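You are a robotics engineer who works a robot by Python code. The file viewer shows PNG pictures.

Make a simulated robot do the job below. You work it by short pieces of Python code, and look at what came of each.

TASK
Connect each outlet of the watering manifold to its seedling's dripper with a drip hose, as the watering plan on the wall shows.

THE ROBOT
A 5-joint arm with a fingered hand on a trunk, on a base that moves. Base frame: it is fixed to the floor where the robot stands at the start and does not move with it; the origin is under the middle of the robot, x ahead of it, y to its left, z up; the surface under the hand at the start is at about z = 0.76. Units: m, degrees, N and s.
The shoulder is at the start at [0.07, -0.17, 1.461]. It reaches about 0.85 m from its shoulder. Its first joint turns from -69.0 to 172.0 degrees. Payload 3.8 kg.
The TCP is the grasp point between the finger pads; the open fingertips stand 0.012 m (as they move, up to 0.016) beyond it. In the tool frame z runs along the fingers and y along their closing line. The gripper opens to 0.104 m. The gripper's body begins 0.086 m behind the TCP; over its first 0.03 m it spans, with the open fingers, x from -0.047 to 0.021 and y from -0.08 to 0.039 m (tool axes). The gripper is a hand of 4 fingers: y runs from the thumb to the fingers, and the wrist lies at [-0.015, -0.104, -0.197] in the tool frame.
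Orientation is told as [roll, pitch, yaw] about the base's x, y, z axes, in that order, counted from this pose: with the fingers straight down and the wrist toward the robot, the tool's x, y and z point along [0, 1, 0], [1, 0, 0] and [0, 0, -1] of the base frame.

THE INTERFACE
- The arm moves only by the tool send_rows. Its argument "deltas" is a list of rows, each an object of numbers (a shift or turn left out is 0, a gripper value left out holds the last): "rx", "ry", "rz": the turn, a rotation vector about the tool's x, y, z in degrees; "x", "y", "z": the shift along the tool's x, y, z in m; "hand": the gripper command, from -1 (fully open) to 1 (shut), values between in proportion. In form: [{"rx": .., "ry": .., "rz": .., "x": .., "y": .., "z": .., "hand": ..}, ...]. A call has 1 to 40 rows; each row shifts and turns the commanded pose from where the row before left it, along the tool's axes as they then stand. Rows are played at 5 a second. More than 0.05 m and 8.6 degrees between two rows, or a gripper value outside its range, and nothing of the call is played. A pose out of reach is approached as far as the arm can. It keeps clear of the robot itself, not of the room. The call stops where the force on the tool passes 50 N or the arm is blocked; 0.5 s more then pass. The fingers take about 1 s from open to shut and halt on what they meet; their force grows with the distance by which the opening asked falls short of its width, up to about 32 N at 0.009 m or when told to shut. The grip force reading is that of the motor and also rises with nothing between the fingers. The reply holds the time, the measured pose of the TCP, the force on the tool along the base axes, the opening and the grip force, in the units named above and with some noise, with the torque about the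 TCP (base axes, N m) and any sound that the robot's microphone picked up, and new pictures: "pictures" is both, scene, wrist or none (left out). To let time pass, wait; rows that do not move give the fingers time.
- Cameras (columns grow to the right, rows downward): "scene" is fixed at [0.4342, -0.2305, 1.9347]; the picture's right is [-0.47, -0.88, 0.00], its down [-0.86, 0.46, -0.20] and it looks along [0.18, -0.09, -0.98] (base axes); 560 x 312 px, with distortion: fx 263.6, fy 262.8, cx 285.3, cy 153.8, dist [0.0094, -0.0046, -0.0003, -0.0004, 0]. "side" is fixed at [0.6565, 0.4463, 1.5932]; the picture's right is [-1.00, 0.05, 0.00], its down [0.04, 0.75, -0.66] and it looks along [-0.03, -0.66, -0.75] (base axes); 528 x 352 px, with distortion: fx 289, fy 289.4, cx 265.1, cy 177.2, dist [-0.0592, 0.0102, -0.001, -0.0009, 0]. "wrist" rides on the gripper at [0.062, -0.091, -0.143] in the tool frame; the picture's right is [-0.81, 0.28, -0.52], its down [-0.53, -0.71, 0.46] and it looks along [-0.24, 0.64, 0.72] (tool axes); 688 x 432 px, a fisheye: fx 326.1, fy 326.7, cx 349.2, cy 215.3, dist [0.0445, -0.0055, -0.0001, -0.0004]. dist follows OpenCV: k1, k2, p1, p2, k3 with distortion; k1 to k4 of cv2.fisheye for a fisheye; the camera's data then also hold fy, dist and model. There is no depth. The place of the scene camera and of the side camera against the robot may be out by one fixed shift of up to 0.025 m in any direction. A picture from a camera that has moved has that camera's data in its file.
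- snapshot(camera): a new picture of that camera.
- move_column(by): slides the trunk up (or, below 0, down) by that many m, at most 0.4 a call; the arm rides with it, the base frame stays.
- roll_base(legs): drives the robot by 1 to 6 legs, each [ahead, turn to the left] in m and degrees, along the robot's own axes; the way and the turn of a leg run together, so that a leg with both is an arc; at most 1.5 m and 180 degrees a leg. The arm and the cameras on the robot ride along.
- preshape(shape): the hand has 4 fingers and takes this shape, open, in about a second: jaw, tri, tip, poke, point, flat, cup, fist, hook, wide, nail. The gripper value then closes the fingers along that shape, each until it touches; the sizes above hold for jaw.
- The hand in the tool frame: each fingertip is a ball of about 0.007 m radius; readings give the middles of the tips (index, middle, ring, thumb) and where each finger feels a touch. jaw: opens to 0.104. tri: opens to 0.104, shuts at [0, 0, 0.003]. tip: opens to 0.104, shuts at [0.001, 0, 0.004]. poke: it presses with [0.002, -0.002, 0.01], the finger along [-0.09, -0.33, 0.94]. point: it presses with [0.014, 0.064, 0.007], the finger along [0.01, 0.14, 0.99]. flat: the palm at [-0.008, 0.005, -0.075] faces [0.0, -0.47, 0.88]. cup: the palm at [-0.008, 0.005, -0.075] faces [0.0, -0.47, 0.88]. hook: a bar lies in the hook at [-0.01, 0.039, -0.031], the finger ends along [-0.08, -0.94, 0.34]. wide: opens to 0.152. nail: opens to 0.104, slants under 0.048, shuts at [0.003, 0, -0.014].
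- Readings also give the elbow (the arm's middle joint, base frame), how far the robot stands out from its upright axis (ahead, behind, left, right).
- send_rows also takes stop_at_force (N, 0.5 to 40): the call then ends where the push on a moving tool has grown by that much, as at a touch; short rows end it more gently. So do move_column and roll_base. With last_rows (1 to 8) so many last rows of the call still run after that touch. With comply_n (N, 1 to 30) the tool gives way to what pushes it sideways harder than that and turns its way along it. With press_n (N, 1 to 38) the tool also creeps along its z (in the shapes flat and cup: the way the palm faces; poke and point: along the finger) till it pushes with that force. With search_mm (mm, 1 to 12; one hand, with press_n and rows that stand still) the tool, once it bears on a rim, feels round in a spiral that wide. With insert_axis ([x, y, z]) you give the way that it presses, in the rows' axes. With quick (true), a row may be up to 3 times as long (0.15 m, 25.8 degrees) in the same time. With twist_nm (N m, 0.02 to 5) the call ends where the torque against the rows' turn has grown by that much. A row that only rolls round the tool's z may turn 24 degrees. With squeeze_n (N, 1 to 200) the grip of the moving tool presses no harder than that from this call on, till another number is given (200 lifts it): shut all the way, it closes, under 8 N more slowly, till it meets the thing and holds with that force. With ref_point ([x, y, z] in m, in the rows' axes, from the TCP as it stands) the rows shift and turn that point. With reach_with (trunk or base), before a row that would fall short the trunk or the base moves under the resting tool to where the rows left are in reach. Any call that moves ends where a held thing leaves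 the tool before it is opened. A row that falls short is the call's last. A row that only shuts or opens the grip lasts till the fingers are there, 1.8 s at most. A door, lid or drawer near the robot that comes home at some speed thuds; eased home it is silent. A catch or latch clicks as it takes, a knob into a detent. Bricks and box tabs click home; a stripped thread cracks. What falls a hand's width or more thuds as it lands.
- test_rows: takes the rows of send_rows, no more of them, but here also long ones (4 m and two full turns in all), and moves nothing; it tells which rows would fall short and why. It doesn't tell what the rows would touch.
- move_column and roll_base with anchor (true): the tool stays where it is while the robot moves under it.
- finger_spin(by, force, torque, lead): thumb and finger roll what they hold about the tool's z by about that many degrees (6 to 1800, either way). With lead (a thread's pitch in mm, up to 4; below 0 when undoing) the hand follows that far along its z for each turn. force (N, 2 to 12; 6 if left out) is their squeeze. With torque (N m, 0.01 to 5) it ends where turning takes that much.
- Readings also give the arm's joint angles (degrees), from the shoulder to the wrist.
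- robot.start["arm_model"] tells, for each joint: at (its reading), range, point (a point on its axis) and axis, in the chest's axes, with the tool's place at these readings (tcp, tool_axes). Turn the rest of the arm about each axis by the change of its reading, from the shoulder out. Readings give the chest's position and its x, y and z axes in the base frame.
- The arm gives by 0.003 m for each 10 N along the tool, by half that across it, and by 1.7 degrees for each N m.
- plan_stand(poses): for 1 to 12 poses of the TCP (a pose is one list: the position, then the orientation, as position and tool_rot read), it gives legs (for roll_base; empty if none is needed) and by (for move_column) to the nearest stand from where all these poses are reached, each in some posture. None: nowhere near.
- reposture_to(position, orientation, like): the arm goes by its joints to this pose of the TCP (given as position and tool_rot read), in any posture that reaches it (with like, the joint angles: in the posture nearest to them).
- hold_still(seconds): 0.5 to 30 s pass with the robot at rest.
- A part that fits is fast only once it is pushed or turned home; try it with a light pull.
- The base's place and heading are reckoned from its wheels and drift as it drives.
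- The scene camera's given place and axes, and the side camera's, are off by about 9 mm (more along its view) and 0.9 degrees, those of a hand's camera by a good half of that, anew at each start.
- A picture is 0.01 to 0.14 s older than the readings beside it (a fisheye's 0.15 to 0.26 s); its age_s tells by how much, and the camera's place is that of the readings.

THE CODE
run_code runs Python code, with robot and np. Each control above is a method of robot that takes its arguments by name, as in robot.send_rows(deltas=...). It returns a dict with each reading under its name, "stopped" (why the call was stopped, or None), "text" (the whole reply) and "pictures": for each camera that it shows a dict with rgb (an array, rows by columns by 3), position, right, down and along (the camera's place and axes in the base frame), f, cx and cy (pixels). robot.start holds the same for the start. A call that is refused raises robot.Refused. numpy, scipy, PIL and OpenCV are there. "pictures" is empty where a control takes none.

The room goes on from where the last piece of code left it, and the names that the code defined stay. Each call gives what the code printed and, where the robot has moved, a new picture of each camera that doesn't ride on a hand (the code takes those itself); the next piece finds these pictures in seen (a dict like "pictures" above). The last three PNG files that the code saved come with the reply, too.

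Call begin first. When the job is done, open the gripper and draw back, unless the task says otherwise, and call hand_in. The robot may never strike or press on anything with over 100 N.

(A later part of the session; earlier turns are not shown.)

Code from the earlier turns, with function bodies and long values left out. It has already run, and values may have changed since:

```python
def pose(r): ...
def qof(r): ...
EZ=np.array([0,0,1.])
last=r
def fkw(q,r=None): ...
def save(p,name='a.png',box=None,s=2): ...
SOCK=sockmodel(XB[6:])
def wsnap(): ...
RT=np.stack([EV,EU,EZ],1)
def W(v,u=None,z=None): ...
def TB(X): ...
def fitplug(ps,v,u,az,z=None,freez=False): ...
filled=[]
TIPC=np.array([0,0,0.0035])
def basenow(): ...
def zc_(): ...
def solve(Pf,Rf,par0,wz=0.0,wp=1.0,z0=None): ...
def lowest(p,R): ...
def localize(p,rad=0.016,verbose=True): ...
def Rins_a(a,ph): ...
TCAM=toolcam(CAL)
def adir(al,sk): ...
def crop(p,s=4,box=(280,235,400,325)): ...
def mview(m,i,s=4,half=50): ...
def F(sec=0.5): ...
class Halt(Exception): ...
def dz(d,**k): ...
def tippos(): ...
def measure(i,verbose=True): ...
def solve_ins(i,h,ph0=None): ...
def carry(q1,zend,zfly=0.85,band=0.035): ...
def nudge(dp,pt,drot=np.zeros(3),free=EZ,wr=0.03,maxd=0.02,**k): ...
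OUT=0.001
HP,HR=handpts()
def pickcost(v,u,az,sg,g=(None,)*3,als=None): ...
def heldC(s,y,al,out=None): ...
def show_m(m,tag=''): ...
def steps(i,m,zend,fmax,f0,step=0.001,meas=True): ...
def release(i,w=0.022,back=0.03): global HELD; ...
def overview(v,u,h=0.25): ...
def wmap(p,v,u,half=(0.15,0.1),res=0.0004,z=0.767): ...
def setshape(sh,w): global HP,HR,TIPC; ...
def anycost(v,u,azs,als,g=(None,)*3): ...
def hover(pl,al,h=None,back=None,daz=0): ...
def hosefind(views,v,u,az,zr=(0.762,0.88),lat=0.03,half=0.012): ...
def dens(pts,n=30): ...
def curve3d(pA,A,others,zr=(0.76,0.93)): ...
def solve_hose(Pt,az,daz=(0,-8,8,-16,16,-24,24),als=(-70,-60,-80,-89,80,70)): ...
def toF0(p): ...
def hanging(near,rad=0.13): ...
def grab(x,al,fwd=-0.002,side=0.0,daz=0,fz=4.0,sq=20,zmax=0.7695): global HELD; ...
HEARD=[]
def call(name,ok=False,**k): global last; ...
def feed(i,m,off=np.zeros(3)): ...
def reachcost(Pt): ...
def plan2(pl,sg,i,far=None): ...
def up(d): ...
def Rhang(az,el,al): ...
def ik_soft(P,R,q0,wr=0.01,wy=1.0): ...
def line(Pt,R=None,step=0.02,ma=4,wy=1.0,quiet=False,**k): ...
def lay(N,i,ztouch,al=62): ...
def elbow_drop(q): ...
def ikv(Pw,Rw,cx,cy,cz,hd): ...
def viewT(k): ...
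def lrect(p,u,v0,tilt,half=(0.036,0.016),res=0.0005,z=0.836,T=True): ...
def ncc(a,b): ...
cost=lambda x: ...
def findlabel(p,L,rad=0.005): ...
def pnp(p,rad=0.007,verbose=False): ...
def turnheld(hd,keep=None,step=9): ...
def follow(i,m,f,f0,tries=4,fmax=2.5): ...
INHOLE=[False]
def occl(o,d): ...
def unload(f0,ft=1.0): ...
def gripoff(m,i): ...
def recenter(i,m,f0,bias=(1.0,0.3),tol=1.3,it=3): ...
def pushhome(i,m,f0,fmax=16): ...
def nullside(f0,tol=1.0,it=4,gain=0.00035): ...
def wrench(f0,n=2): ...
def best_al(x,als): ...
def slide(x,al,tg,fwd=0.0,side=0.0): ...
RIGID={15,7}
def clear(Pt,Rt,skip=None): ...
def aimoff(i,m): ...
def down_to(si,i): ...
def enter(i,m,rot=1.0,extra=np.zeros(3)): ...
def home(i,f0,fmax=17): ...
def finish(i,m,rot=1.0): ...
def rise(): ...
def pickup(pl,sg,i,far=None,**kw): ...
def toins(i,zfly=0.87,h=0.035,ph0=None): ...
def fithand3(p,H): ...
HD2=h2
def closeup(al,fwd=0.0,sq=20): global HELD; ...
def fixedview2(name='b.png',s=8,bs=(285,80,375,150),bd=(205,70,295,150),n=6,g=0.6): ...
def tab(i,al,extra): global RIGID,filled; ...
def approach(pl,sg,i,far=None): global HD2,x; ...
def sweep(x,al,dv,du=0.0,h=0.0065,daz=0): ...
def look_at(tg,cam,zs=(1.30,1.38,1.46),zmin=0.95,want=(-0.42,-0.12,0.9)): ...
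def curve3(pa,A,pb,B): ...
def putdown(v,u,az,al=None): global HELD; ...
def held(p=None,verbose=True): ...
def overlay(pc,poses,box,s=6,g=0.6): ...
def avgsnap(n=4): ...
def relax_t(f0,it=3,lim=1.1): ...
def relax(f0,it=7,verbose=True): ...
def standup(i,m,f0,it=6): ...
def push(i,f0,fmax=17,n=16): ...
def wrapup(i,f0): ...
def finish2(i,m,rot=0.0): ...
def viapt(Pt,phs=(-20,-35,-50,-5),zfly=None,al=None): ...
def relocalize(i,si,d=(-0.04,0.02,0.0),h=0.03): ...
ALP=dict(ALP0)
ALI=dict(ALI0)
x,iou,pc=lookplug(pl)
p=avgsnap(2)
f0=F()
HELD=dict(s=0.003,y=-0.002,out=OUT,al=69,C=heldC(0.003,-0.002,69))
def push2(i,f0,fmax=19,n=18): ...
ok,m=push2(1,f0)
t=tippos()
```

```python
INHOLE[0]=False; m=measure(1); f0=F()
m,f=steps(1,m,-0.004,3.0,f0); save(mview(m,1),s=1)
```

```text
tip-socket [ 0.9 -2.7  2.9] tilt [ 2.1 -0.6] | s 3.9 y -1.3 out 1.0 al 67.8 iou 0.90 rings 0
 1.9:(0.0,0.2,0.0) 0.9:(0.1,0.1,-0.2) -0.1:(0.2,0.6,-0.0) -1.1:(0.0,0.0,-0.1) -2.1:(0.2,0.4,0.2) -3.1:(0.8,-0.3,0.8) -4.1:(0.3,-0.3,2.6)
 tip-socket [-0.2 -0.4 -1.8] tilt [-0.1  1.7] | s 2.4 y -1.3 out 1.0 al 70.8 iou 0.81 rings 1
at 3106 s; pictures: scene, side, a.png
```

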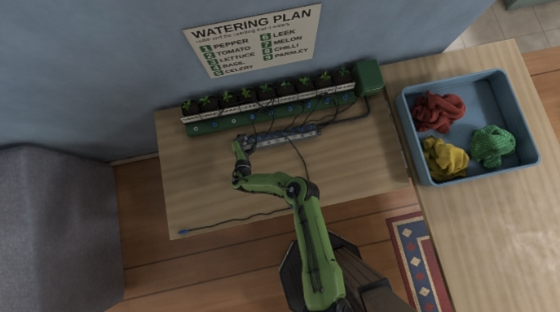

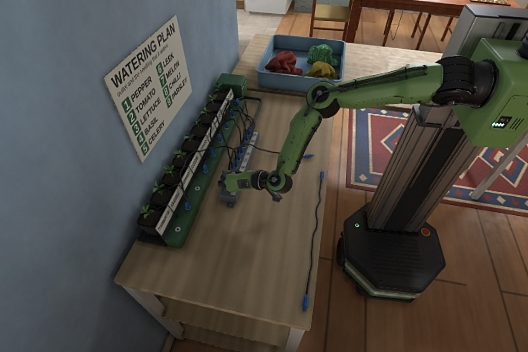

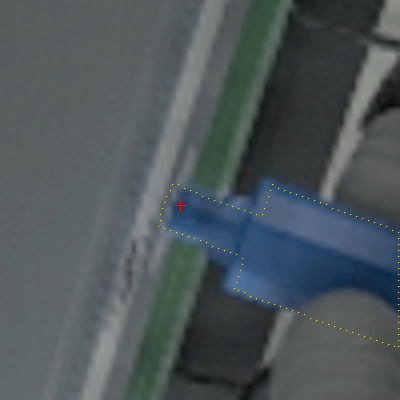

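```python
ok,m=push2(1,f0); print(ok)
if ok:
    for k in range(6):
        dz(-0.0012); f,md,my,d=wrench(f0,1); m=measure(1,False); show_m(m,f'after F {f.round(1)} M {md:.2f} tipz {tippos()[2]:.4f}')
        if f[2]>14: break
p=avgsnap(3); save(overlay(p,[(SOCK[1]+[0,0,0.0125],-EZ),(SOCK[2]+[0,0,0.0125],-EZ)],(265,225,410,380),s=6),'a.png',s=1)
```

```text
F [ 0.3 -0.6  3.2] M 0.02 grip [-0.5 -1.5 19.6] tip-socket [-0.9 -0.5 -4.4] tilt [-0.8  2.4] | s 4.3 y -1.4 out 1.0 al 71.7 iou 0.90 rings 1
F [-0.  -0.3  2.6] M -0.00 grip [ 0.7 -1.4 17.3] tip-socket [ 0.4 -0.3 -6.7] tilt [-0.6  2.4] | s 4.4 y -1.5 out 1.0 al 71.8 iou 0.89 rings 1
F [-0.  -0.5  3.7] M 0.00 grip [ 0.8 -1.2 17.7] tip-socket [ 0.5 -0.2 -6.3] tilt [-0.7  2.4] | s 4.3 y -1.5 out 1.0 al 71.7 iou 0.89 rings 1
F [ 0.3 -0.3  6.1] M -0.02 grip [ 1.2 -0.7 16.9] tip-socket [ 1.7 -0.5 -7.1] tilt [1.1 0.5] | s 3.7 y -1.5 out 1.0 al 69.3 iou 0.88 rings 1
F [ 0.2 -0.4  7.9] M 0.01 grip [ 1.  -1.  16.7] tip-socket [ 1.3 -0.5 -7.3] tilt [0.6 1.1] | s 3.6 y -1.5 out 1.0 al 70.0 iou 0.89 rings 1
F [ 0.9 -0.3  9.5] M -0.01 grip [-0.3 -1.1 15.5] tip-socket [ 0.3 -1.  -8.5] tilt [1.3 0.4] | s 3.2 y -1.5 out 1.0 al 69.2 iou 0.88 rings 1
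F [ 0.7 -0.4  6.7] M -0.02 grip [ 0.  -1.3 13.4] tip-socket [  0.4  -0.9 -10.6] tilt [0.8 0.8] | s 3.2 y -1.4 out 1.0 al 69.4 iou 0.85 rings 1
SOUND heard: snap
F [ 0.9 -0.1  8.1] M 0.03 grip [ 0.5 -1.2 12.8] tip-socket [  1.7  -2.  -11.2] tilt [ 3.  -1.7] | s 3.0 y -1.4 out 1.0 al 66.0 iou 0.83 rings 1
True
after F [-0.1 -1.1  8.9] M 0.03 tipz 0.8118 tip-socket [  0.8  -0.6 -11.8] tilt [1.  0.8] | s 2.5 y -1.5 out 1.0 al 69.6 iou 0.75 rings 1
after F [ 0.6 -1.  10.6] M -0.03 tipz 0.8115 tip-socket [  0.6  -0.4 -12. ] tilt [0.5 1.3] | s 2.3 y -1.4 out 1.0 al 70.3 iou 0.77 rings 1
after F [ 0.6 -0.4 12.8] M 0.05 tipz 0.8109 tip-socket [  0.3  -0.5 -11.9] tilt [0.  1.8] | s 1.9 y -1.3 out 1.0 al 70.7 iou 0.74 rings 1
after F [ 1.3 -3.2 16.5] M 0.05 tipz 0.8102 tip-socket [  0.7  -0.2 -11.8] tilt [0.8 1.1] | s 1.1 y -1.6 out 1.0 al 69.8 iou 0.76 rings 1
at 3120 s; pictures: scene, side, a.png
```

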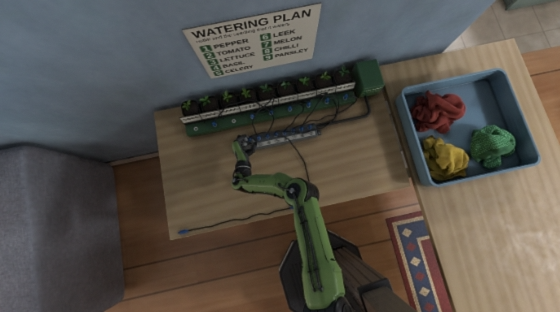

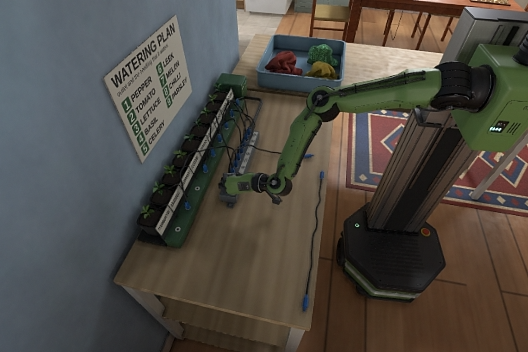

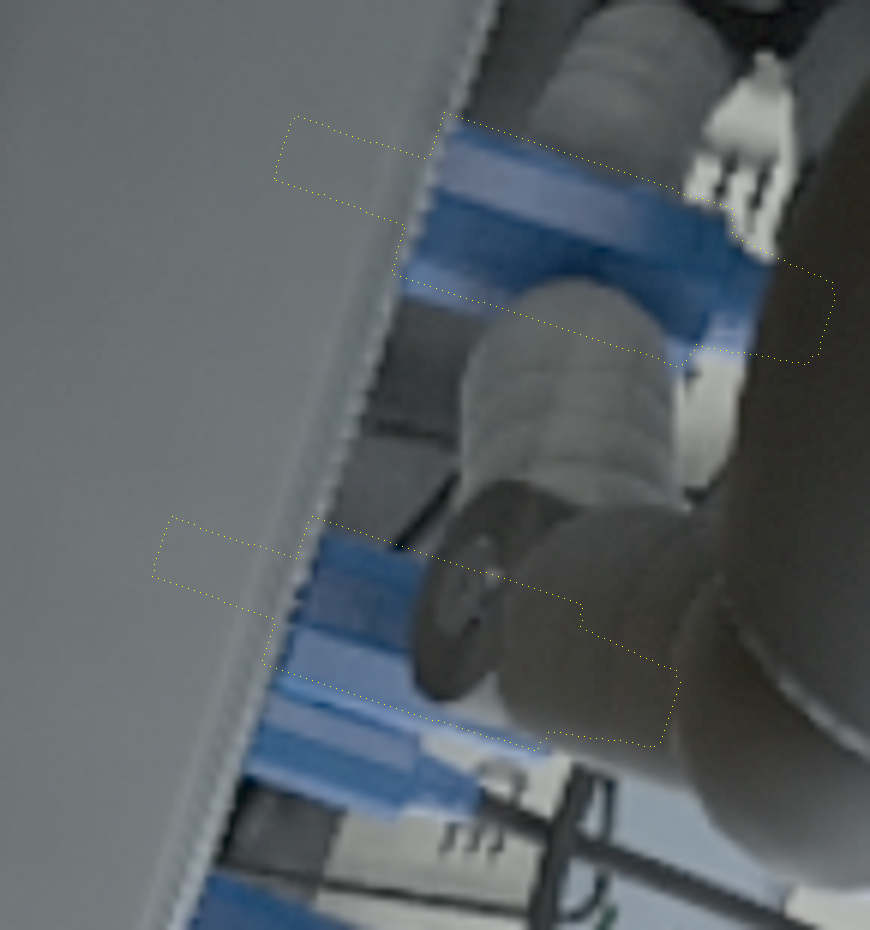

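```python
HEARD.clear(); f=unload(f0,1.5); relax_t(f0,it=2)
for k in range(12):
    f=(np.mean([F(),F()],0)-f0)@RT
    try: m=measure(1,False); dd=m['d'][2]
    except Halt: dd=np.nan
    print(f.round(1),'tipz %.4f'%tippos()[2],'depth %.1f'%dd,'s %.1f'%(HELD['s']*1e3),HEARD)
    if f[2]<-3.5 or HEARD: break
    dz(0.001)
```

```text
[ 0.  -0.8  2.4] tipz 0.8119 depth -12.6 s 3.1 []
[-0.4 -0.6  0. ] tipz 0.8125 depth -11.6 s 3.5 []
[-1.1 -0.1 -3.9] tipz 0.8130 depth -11.7 s 3.8 []
at 3130 s; pictures: scene, side
```

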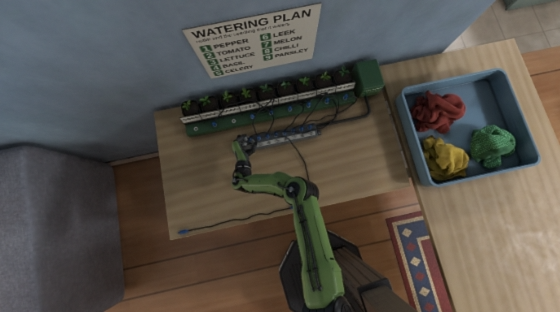

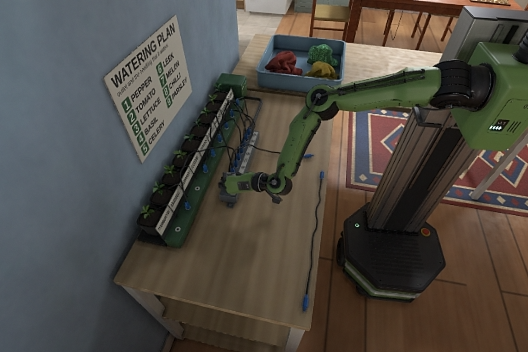

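```python
def repress(f0,ft=10):
    for k in range(12):
        f=(F()-f0)@RT
        if f[2]>ft: break
        dz(-float(np.clip((ft+1-f[2])*0.0003,0.001,0.003)))
    print('repressed',f.round(1),HEARD); unload(f0,2.0)
repress(f0); INHOLE[0]=False; release(1); RIGID.add(1); F(); save(wsnap(),'w.png',s=0.9)
t=tippos(); line(t+[-0.04,0.02,0.0],step=0.008,wy=0.3,stop_at_force=4); rise()
p=overview(0.55,-0.26,h=0.22); save(p,'w2.png',s=1); save(wmap(p,0.56,-0.26,half=(0.2,0.14),res=0.0005),'a.png',s=1); print(basenow(),tippos(),filled,HEARD)
```

```text
repressed [-0.1 -0.4 11.1] []
at [0.724 0.028 0.871] q [-32.  69.  84. -85.  47.] ang err 3
loc: no rings
[ 0.0138 -0.2371 95.2682] [ 0.5472 -0.2351  0.9229] [15, 8, 7, 14, 6, 17, 5, 12, 4, 16, 3, 10, 2, 13, 1] []
at 3157 s; pictures: scene, side, w.png, w2.png, a.png
```

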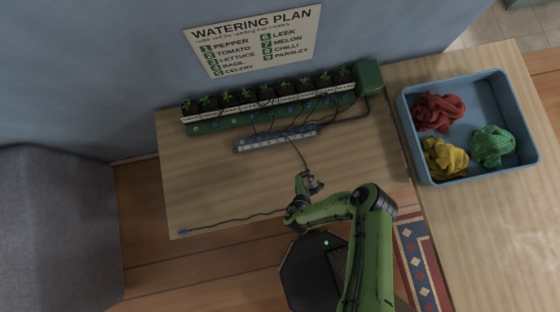

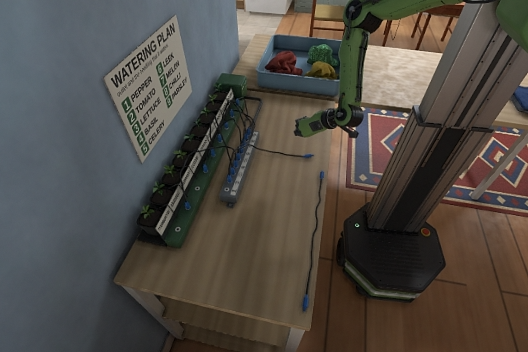

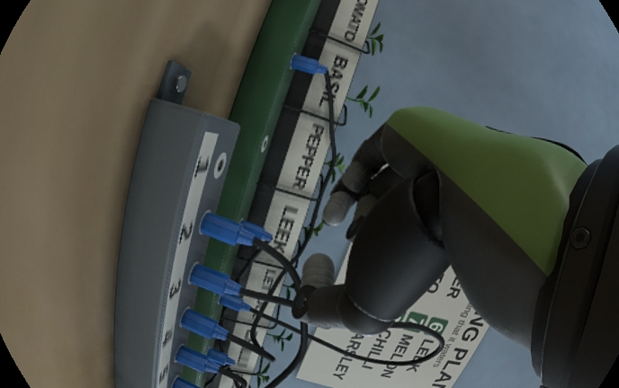

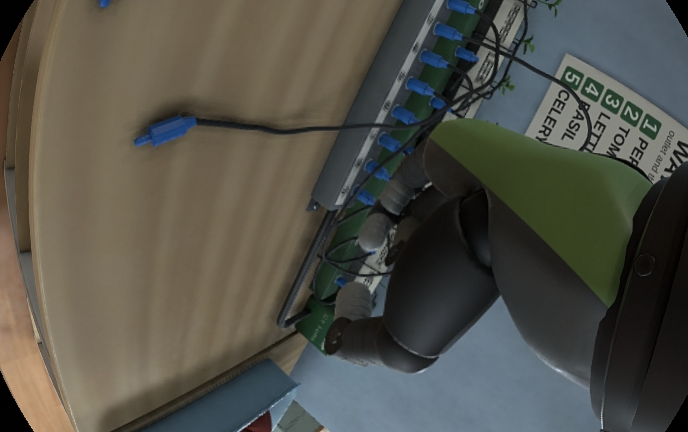

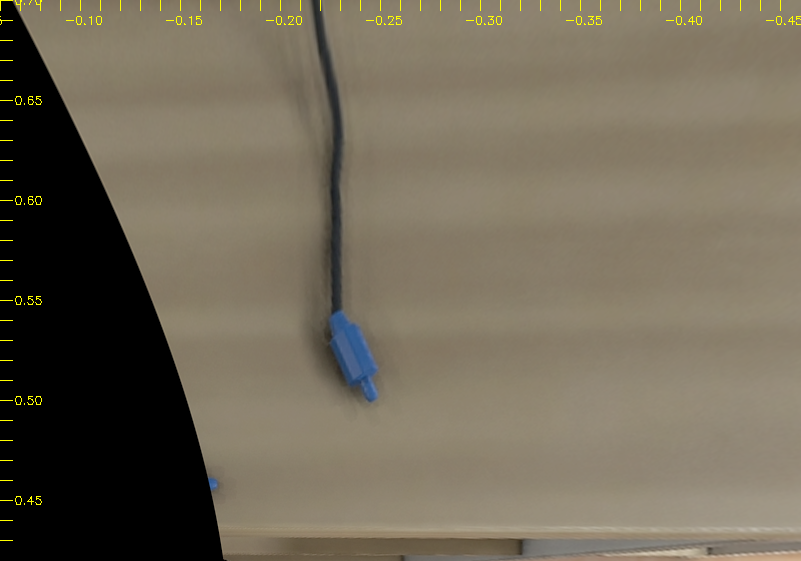

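```python
xR,e=fitplug([p],0.522,-0.235,-156); print(xR,e)
pA=look_at((0.79,-0.08,0.86),(0.64,-0.10,0.98),zmin=0.93); pA=avgsnap(); save((255*(pA['rgb']/255.)**0.7).astype(np.uint8),'w.png',s=1.7)
fixedview2(bs=(225,100,315,175),bd=(200,115,290,200),s=8,n=6)
```

```text
[   0.5224   -0.2365 -155.6008    0.767     0.    ] 0.08366129154756555
WARN cannot raise enough 1.4926395237603431
cam [ 0.643 -0.083  0.978] tips [ 0.8   -0.063  0.957]
at 3163 s; pictures: scene, side, w.png, b.png
```

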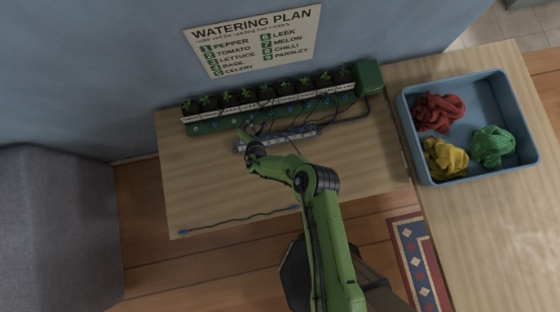

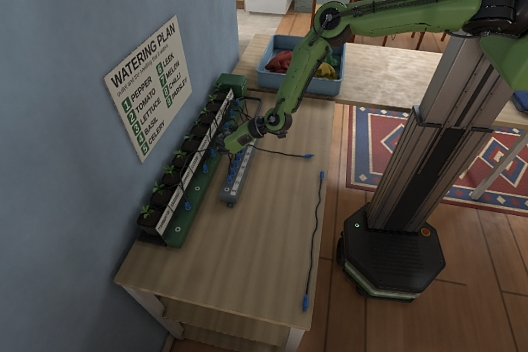

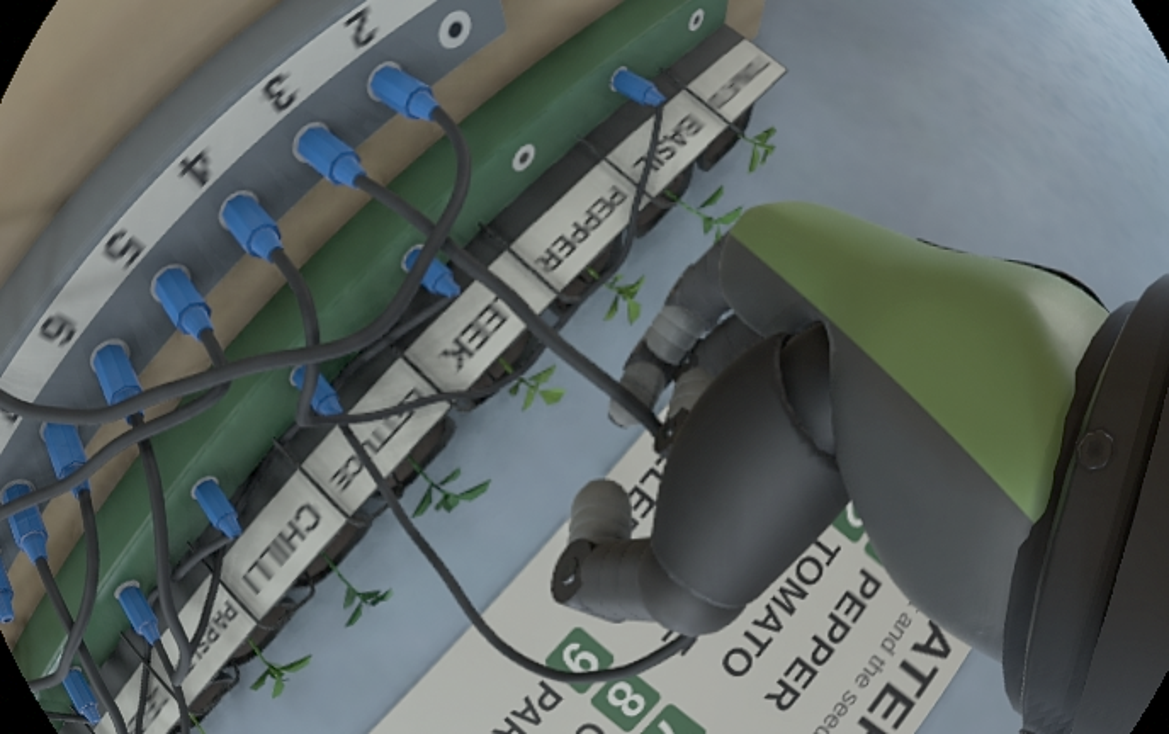

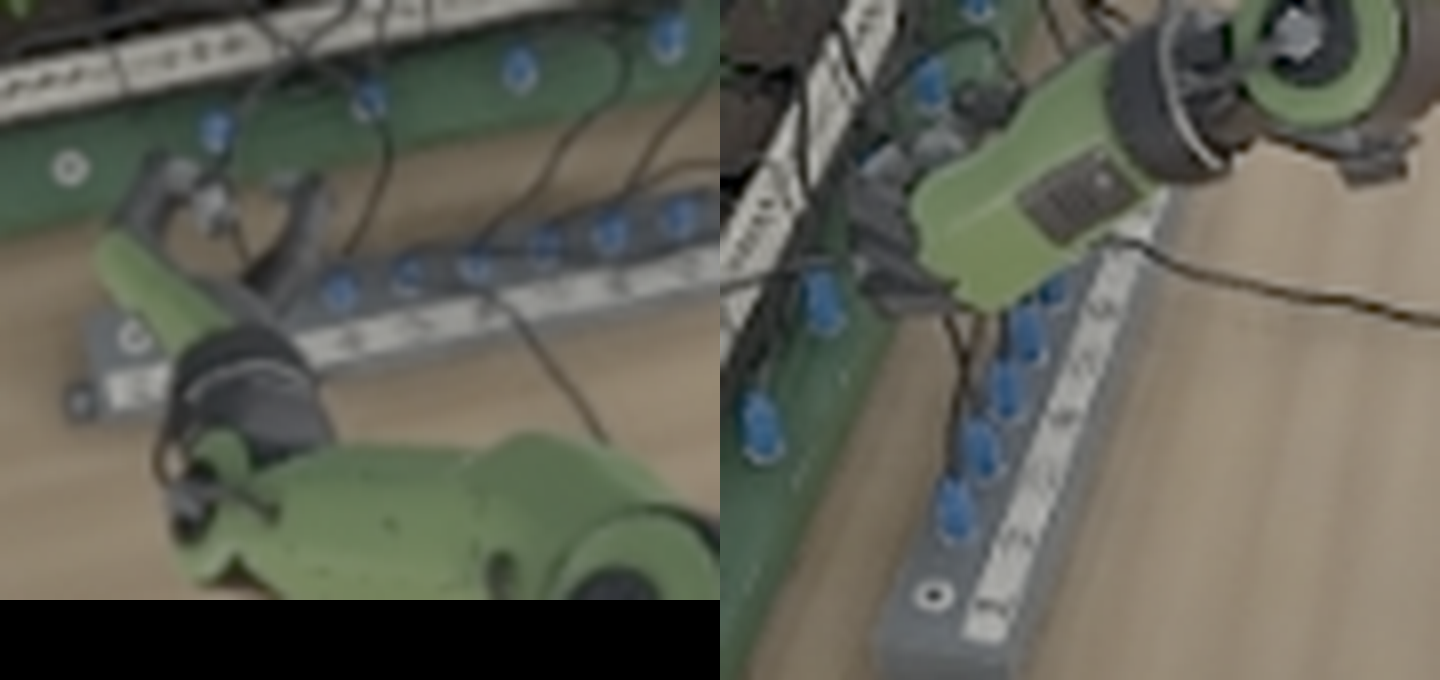

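```python
HEARD.clear(); t=tippos(); line(t+[-0.05,0.0,0.0],step=0.005,wy=0.3,stop_at_force=2.5); print(F().round(1)); save(wsnap(),'w2.png',s=1)
line(t+[-0.11,-0.0,0.01],step=0.008,wy=0.3,stop_at_force=2.5); print(F().round(1),HEARD); save(wsnap(),'w.png',s=1)
for al in (-41,-44,-48,-52): print(al,pickcost(*xR[:3],-1,als=(al,))[0].min().round(2))
```

```text
at [ 0.751 -0.062  0.957] q [-50.  69.  79. -64.  38.] ang err 7
[ 0.1  0.2 -0.6]
at [ 0.688 -0.064  0.966] q [-49.  68.  92. -82.  38.] ang err 6
[-0.1 -0.3 -0.2] []
-41 0.11
-44 0.06
-48 0.02
-52 0.02
at 3171 s; pictures: scene, side, w2.png, w.png
```

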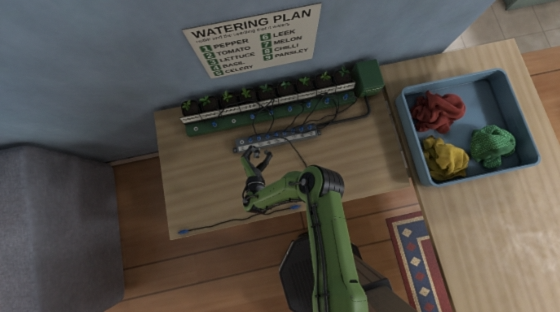

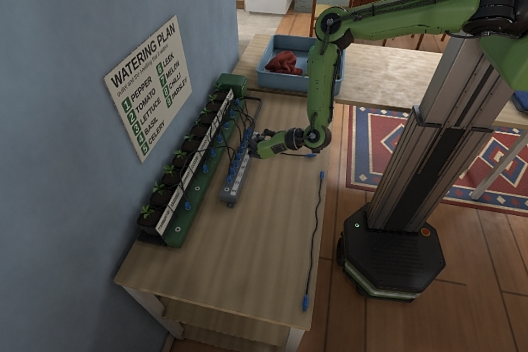

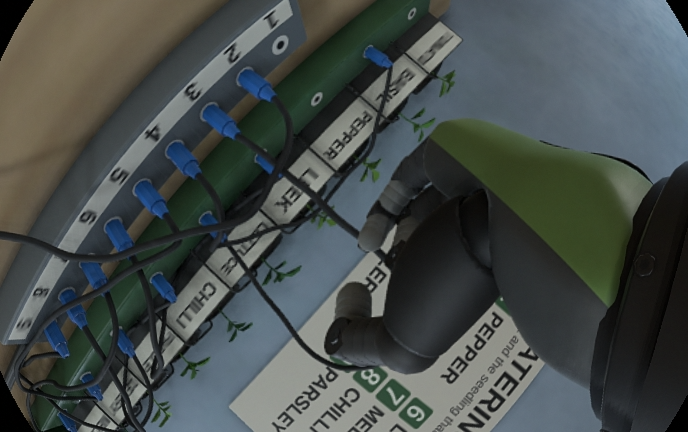

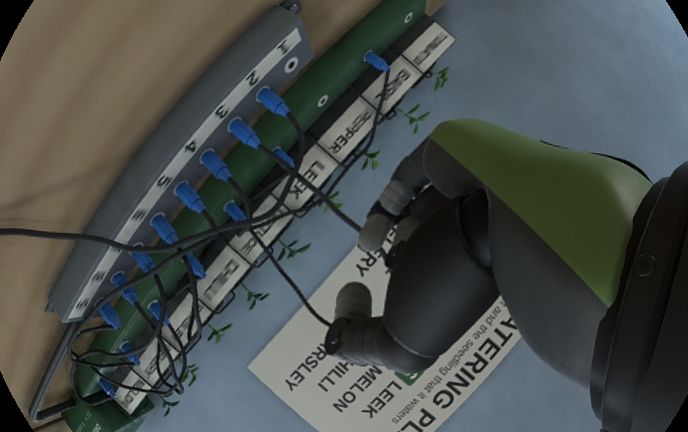

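```python
ALP[-1]=(-45,-43,-48); ALI[-1]=-45
approach(tuple(xR[:3]),-1,9); grab(x,-45,fwd=0.0,sq=20,zmax=0.770); dz(0.05); F(); p=held(); save(crop(p,4,(300,215,430,335)),'b.png',s=1)
```

```text
clear [(-50, 11), (-40, 11), (-30, 9), (-20, 5), (-10, 4), (0, -3), (10, -8), (20, -12), (30, -15), (40, -18), (50, -20)] min 0.03 0.17 same 1.27 two 0.21
stand 0.10 0.39 17 cost 0.46 1.27
second heading 41.0
base [ 0.1106  0.4072 16.3322]
loc: no rings
plug [   0.5178   -0.2314 -162.165 ] iou 0.90 rings 0
al -45.0 err (array([-0.8,  0.9, -1.5]), array([-0.1,  0.6, -0.1])) tip z 0.7675 F [0.2 0.5 5.8] touch [[0.0054, 0.0139, -0.0055], None, None, [0.0077, -0.014, -0.0089]]
tips [0.0036, 0.0112, -0.0134] [0.0033, -0.0128, -0.0154] touch [[0.0008, 0.006, -0.0104], None, None, [0.0003, -0.0074, -0.012]]
held s 2.2 y -1.2 out 1.6 al -42.6 iou 0.91
held s 2.3 y -1.2 out 1.5 al -42.4 iou 0.92
at 3213 s; pictures: scene, side, w.png, a.png, b.png
```

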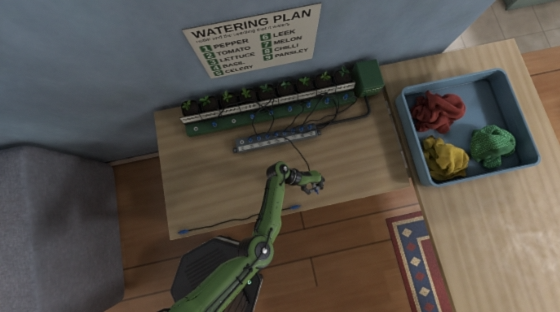

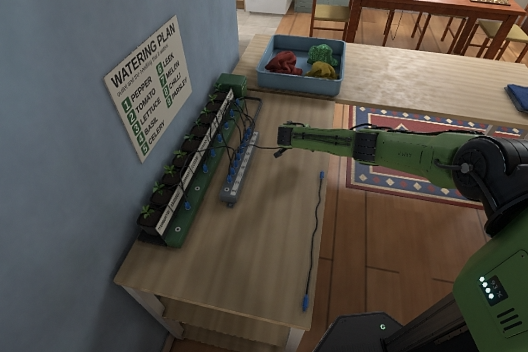

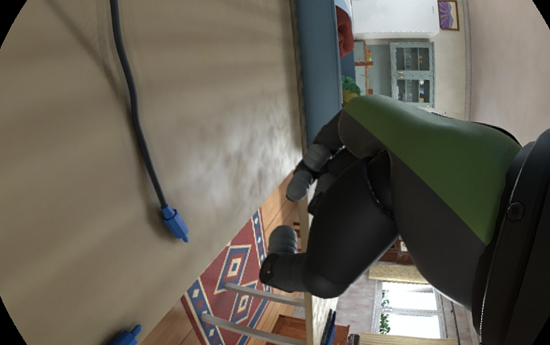

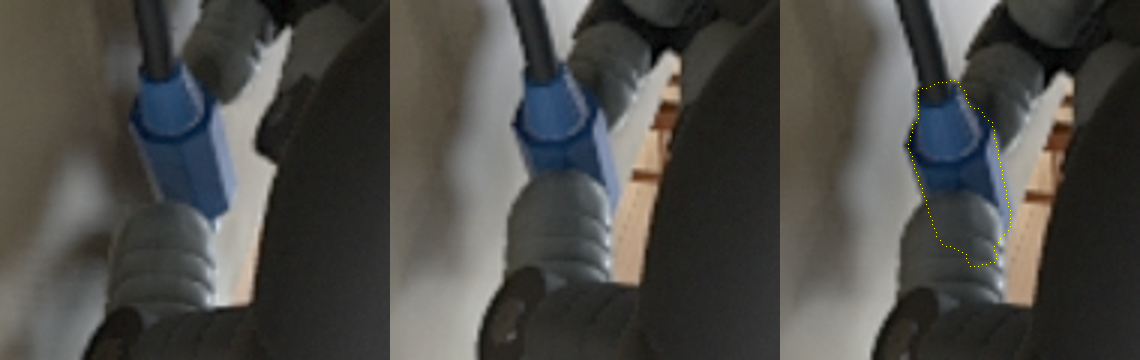

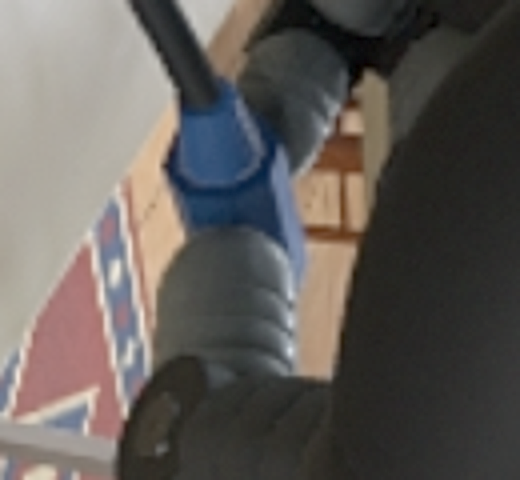

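```python
up(0.90-tippos()[2]); line([0.545,-0.205,0.96],step=0.015,ma=3,wy=0.2,stop_at_force=4); print(zc_(),F().round(1))
call('roll_base',legs=[[0,float(HD2-basenow()[2])]],stop_at_force=6); print(basenow(),tippos(),F().round(1)); p=held(); localize(p); save(p,'w.png',s=0.8)
si=solve_ins(9,0.035)
for t in np.linspace(0,1,6):
    q=qof(last)+(si['q']-qof(last))*t; P,R=fkw(q); print(TB(P+R@TIPC).round(3),round(lowest(P,R),3))
fixedview2(bs=(170,80,320,190),bd=(150,90,300,240),s=4,n=3)
```

```text
at [ 0.545 -0.204  0.959] q [ 13.  56.  53. -98.  47.] ang err 4
1.3415 [-0.6  0.1  0. ]
[ 0.112   0.4053 40.6322] [0.7594 0.028  0.9609] [-0.2  0.1 -0. ]
held s 0.8 y -1.1 out 2.3 al -39.5 iou 0.83
loc [0, 11] shift [2.39 8.01 0.08] res mm 0.4
ins {'c': np.float64(0.163), 'q': array([  1.004,  48.817,  72.317, -53.204, 126.673]), 'z': np.float64(1.28), 'ph': np.float64(-24.0), 'hard': np.float64(0.01), 'soft': np.float64(0.027)}
[0.759 0.018 0.962] 0.954
[0.796 0.042 0.94 ] 0.931
[0.83  0.075 0.925] 0.914
[0.857 0.117 0.916] 0.905
[0.876 0.164 0.914] 0.905
[0.884 0.213 0.917] 0.908
at 3223 s; pictures: scene, side, w.png, b.png
```

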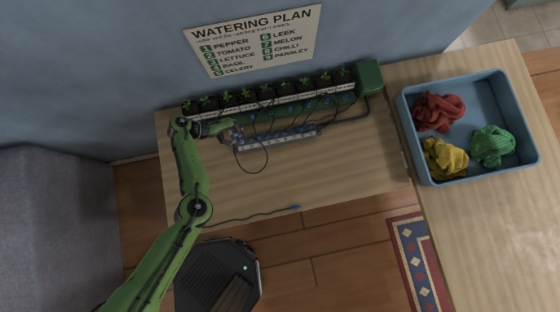

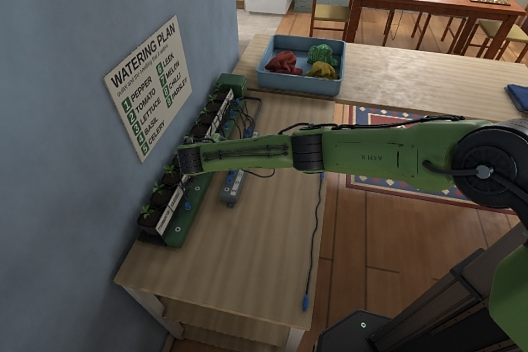

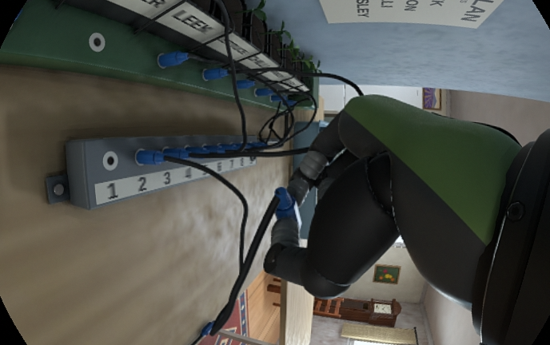

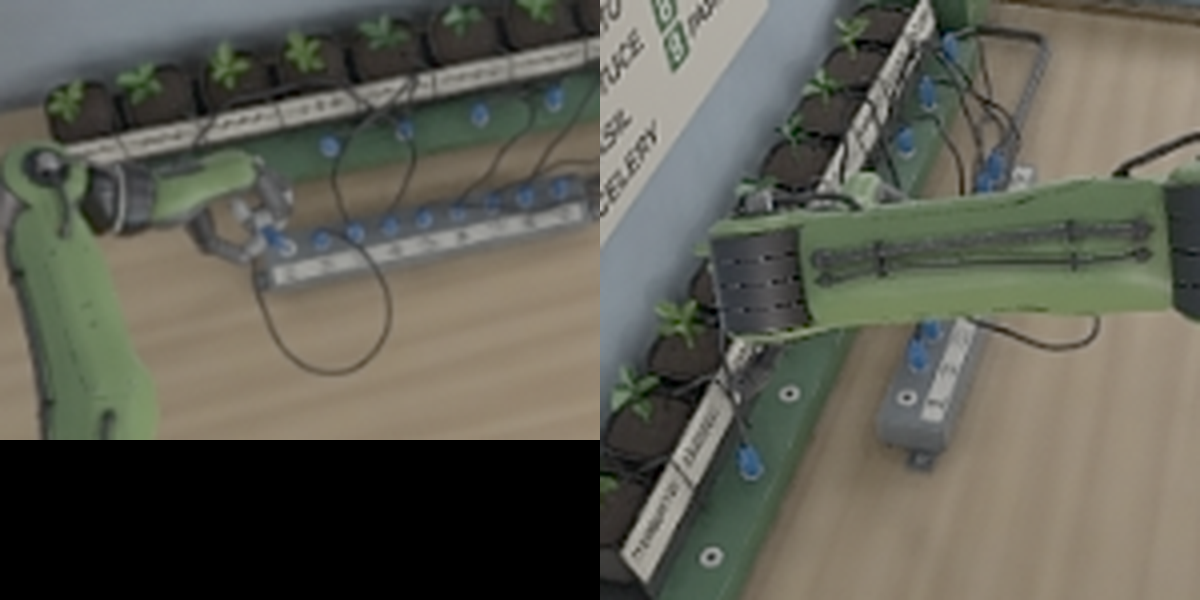

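```python
HEARD.clear(); up(0.12); print(zc_(),tippos())
a=adir(-43,0); line([0.80,0.05,1.12],Rins_a(a,-45),step=0.015,ma=3,wy=0.15,stop_at_force=3); print(F().round(1))
line([0.87,0.04,1.17],Rins_a(a,-35),step=0.012,ma=3,wy=0.15,stop_at_force=3); print(F().round(1),HEARD); p=held(); save(p,'w.png',s=0.8)
fixedview2(bs=(170,50,320,190),bd=(130,50,300,240),s=4,n=3)
```

```text
1.4597 [0.7575 0.0178 1.0797]
at [0.803 0.053 1.122] q [  44.   53.   26. -106.  165.] ang err 76
[-0.2  0.1 -0.3]
at [0.866 0.04  1.169] q [ 16.  59.  62. -94. 148.] ang err 42
[-0.2  0.5  0.3] []
held s 2.0 y -1.1 out 1.6 al -44.1 iou 0.87
at 3243 s; pictures: scene, side, w.png, b.png
```

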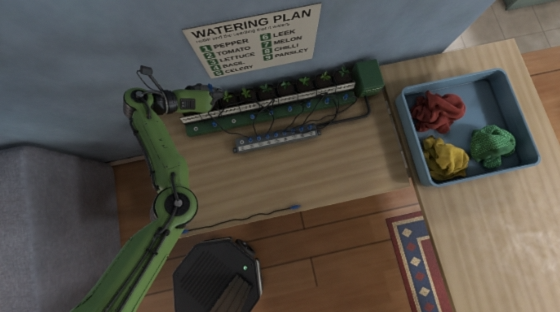

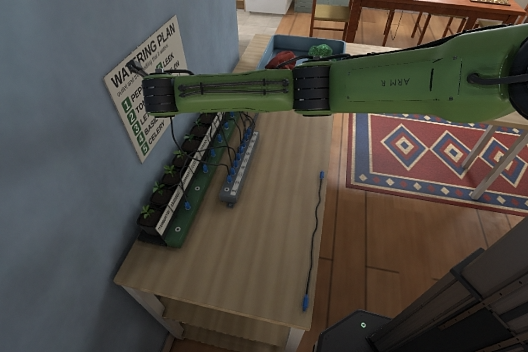

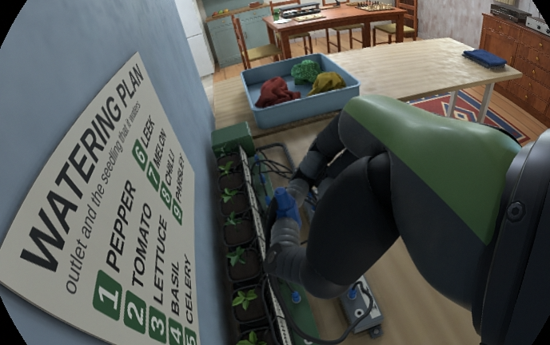

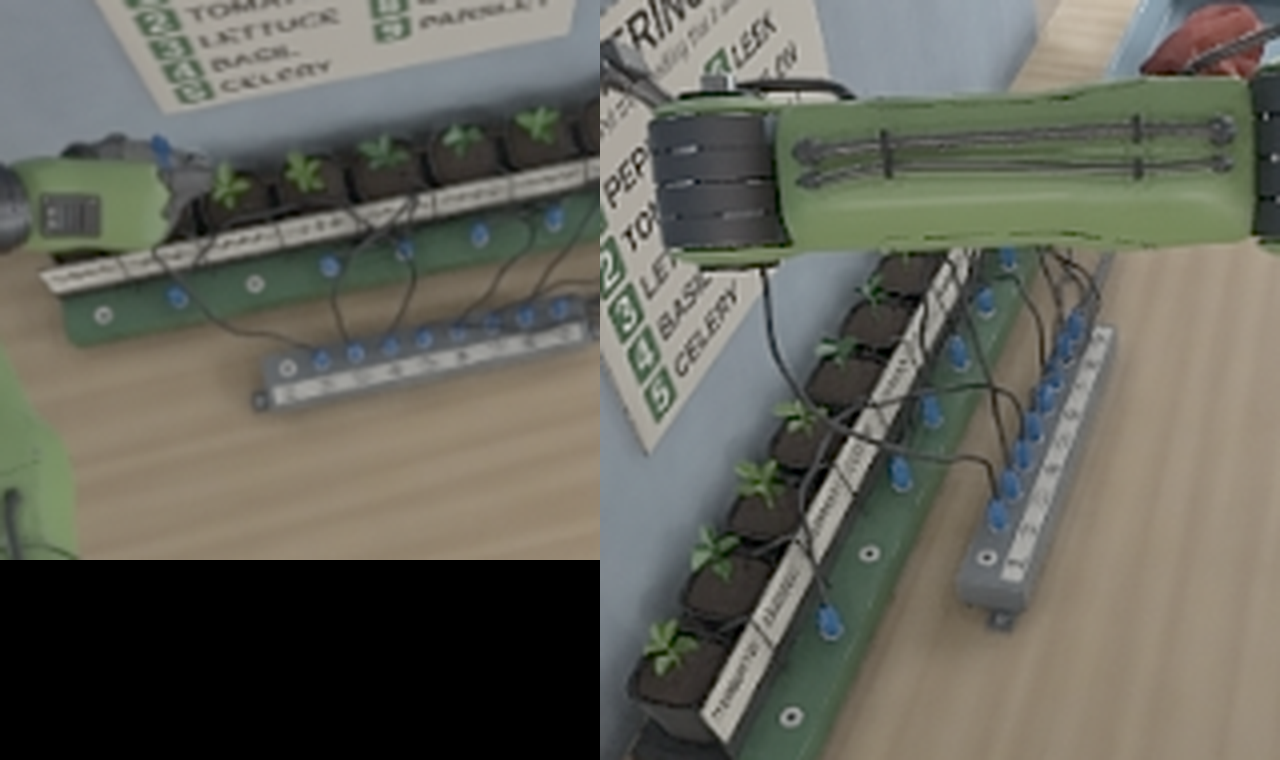

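```python
def maxv(P,R):
    X=(P+HP@R.T); a=(np.array([TB(x_)[0] for x_ in X])+HR).max(); w=TB(P+R@np.array([-0.015,-0.104,-0.197]))[0]+0.055; c=TB(P+R@TCAM['position'])[0]+0.03
    return round(max(a,w,c),3)
print('now',maxv(*pose(last)),qof(last),zc_())
a=adir(-43,0); WP=[]
for Pt in [(0.90,0.02,1.06),(0.915,0.02,1.02),(0.92,0.10,0.99),(0.915,0.21,0.97)]:
    ss=[solve(lambda R:W(*Pt)-R@TIPC,lambda ph:Rins_a(a,ph),p0,wp=0.3) for p0 in (-50,-35,-20,-5)]; s=min(ss,key=lambda s:s['c']+ (max(0,maxv(s['P'],s['R'])-0.975)/0.005)**2); WP.append(s)
    print(Pt,{k_:np.round(s[k_],3) for k_ in ('c','q','z','par')},maxv(s['P'],s['R']))
q0=qof(last)
for t in np.linspace(0,1,6):
    P,R=fkw(q0+(WP[0]['q']-q0)*t); print(TB(P+R@TIPC).round(3),maxv(P,R))
```

```text
now 0.905 [ 15.8  59.3  61.8 -94.5 148.2] 1.4597
(0.9, 0.02, 1.06) {'c': np.float64(2.61), 'q': array([ 63.214,  72.572,  66.086, -97.746,  89.083]), 'z': np.float64(1.0), 'par': np.float64(-50.0)} 0.908
(0.915, 0.02, 1.02) {'c': np.float64(1.566), 'q': array([ 15.149,  56.304,  44.905, -58.911, 138.381]), 'z': np.float64(1.388), 'par': np.float64(-56.0)} 0.925
(0.92, 0.1, 0.99) {'c': np.float64(0.059), 'q': array([ 13.355,  55.279,  61.653, -70.644, 137.123]), 'z': np.float64(1.328), 'par': np.float64(-51.0)} 0.928
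(0.915, 0.21, 0.97) {'c': np.float64(0.043), 'q': array([ 10.453,  51.872,  77.043, -70.92 , 129.585]), 'z': np.float64(1.3), 'par': np.float64(-34.0)} 0.93
[0.867 0.04  1.169] 0.906
[0.901 0.057 1.24 ] 0.93
[0.921 0.063 1.314] 0.94
[0.927 0.06  1.388] 0.94
[0.92  0.046 1.457] 0.929
[0.901 0.024 1.52 ] 0.908
at 3243 s; pictures: none, as the robot has not moved
```

```python
s=WP[1]; carry(s['q'],s['z'],zfly=1.06,band=0.05); print(tippos(),F().round(1)); fixedview2('a.png',bs=(170,60,320,180),bd=(130,90,290,240),s=4,n=2)
for s,zf in ((WP[2],0.97),(WP[3],0.94)):
    carry(s['q'],s['z'],zfly=zf,band=0.03); print(tippos(),F().round(1))
p=held(); localize(p); save(p,'w.png',s=0.8); fixedview2(bs=(170,60,320,180),bd=(130,90,290,240),s=4,n=3); print(HEARD)
```

```text
[0.9156 0.0264 1.0208] [-0.1 -0.  -0.1]
[0.9215 0.1033 0.9901] [ 0.5  0.1 -0.1]
[0.9158 0.2153 0.9718] [ 0.1 -0.1 -0. ]
held s 1.6 y -1.2 out 2.1 al -44.9 iou 0.84
loc: no rings
[]
at 3262 s; pictures: scene, side, a.png, w.png, b.png
```

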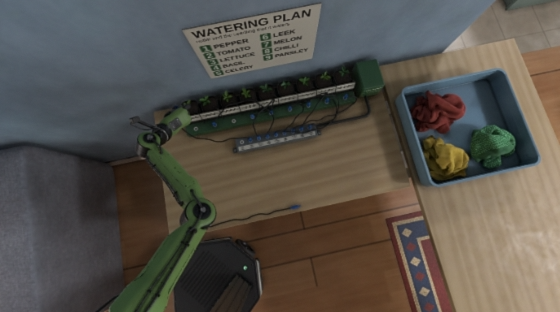

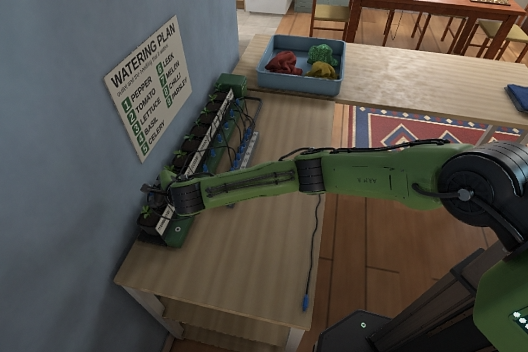

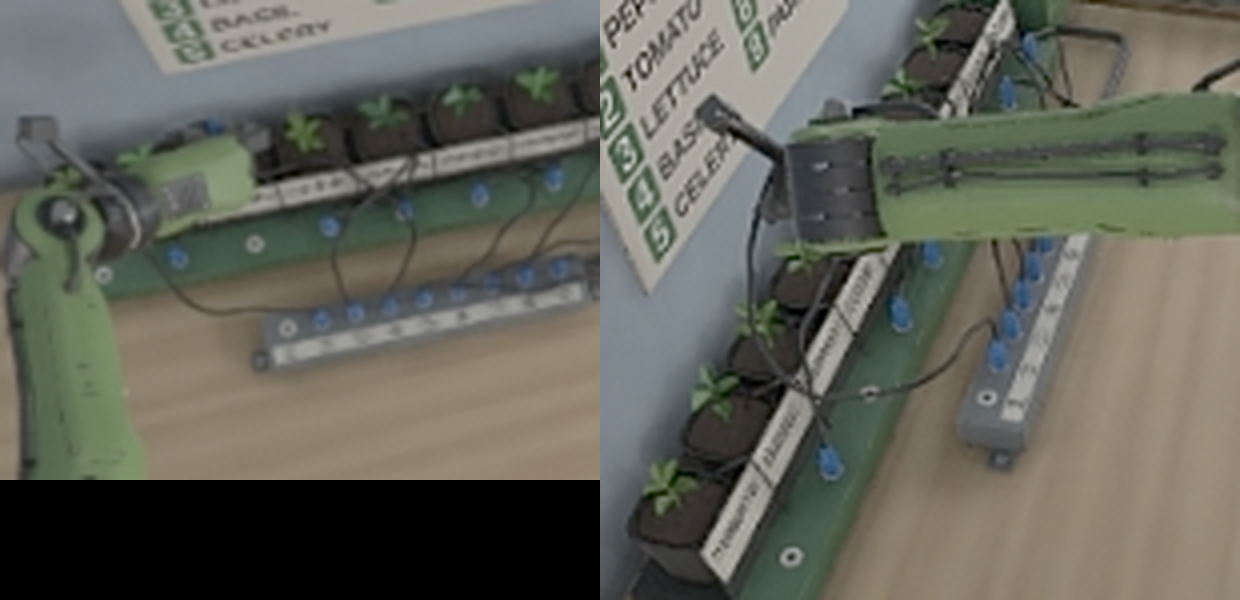

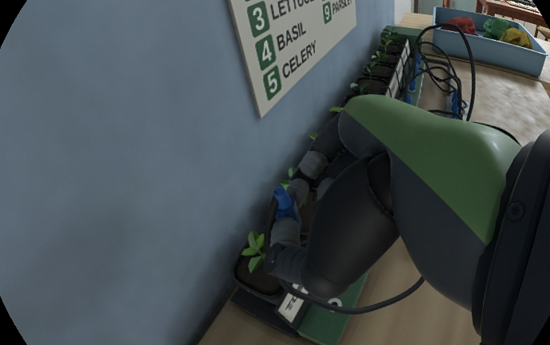

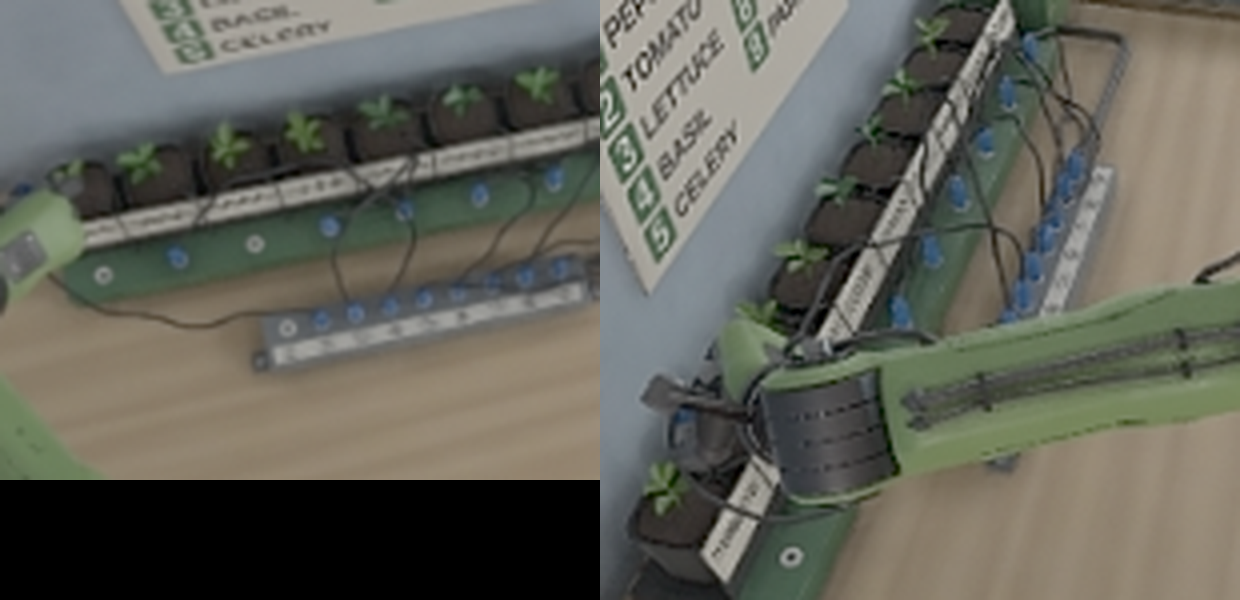

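```python
si=solve_ins(9,0.035,ph0=-24); carry(si['q'],si['z']+0.04,zfly=0.93,band=0.03); print(tippos(),F().round(1))
p=held(); localize(p); save(p,'w.png',s=1.2); fixedview2(bs=(150,70,300,190),bd=(130,130,290,270),s=4,n=3); print(HEARD)
```

```text
ins {'c': np.float64(0.023), 'q': array([ -2.405,  53.851,  81.868, -60.874, 136.876]), 'z': np.float64(1.228), 'ph': np.float64(-25.5), 'hard': np.float64(0.009), 'soft': np.float64(0.025)}
[0.8839 0.2134 0.8973] [ 0.  -0.1  0.5]
held s 1.3 y -1.2 out 1.5 al -47.4 iou 0.85
loc: no rings
[]
at 3272 s; pictures: scene, side, w.png, b.png
```

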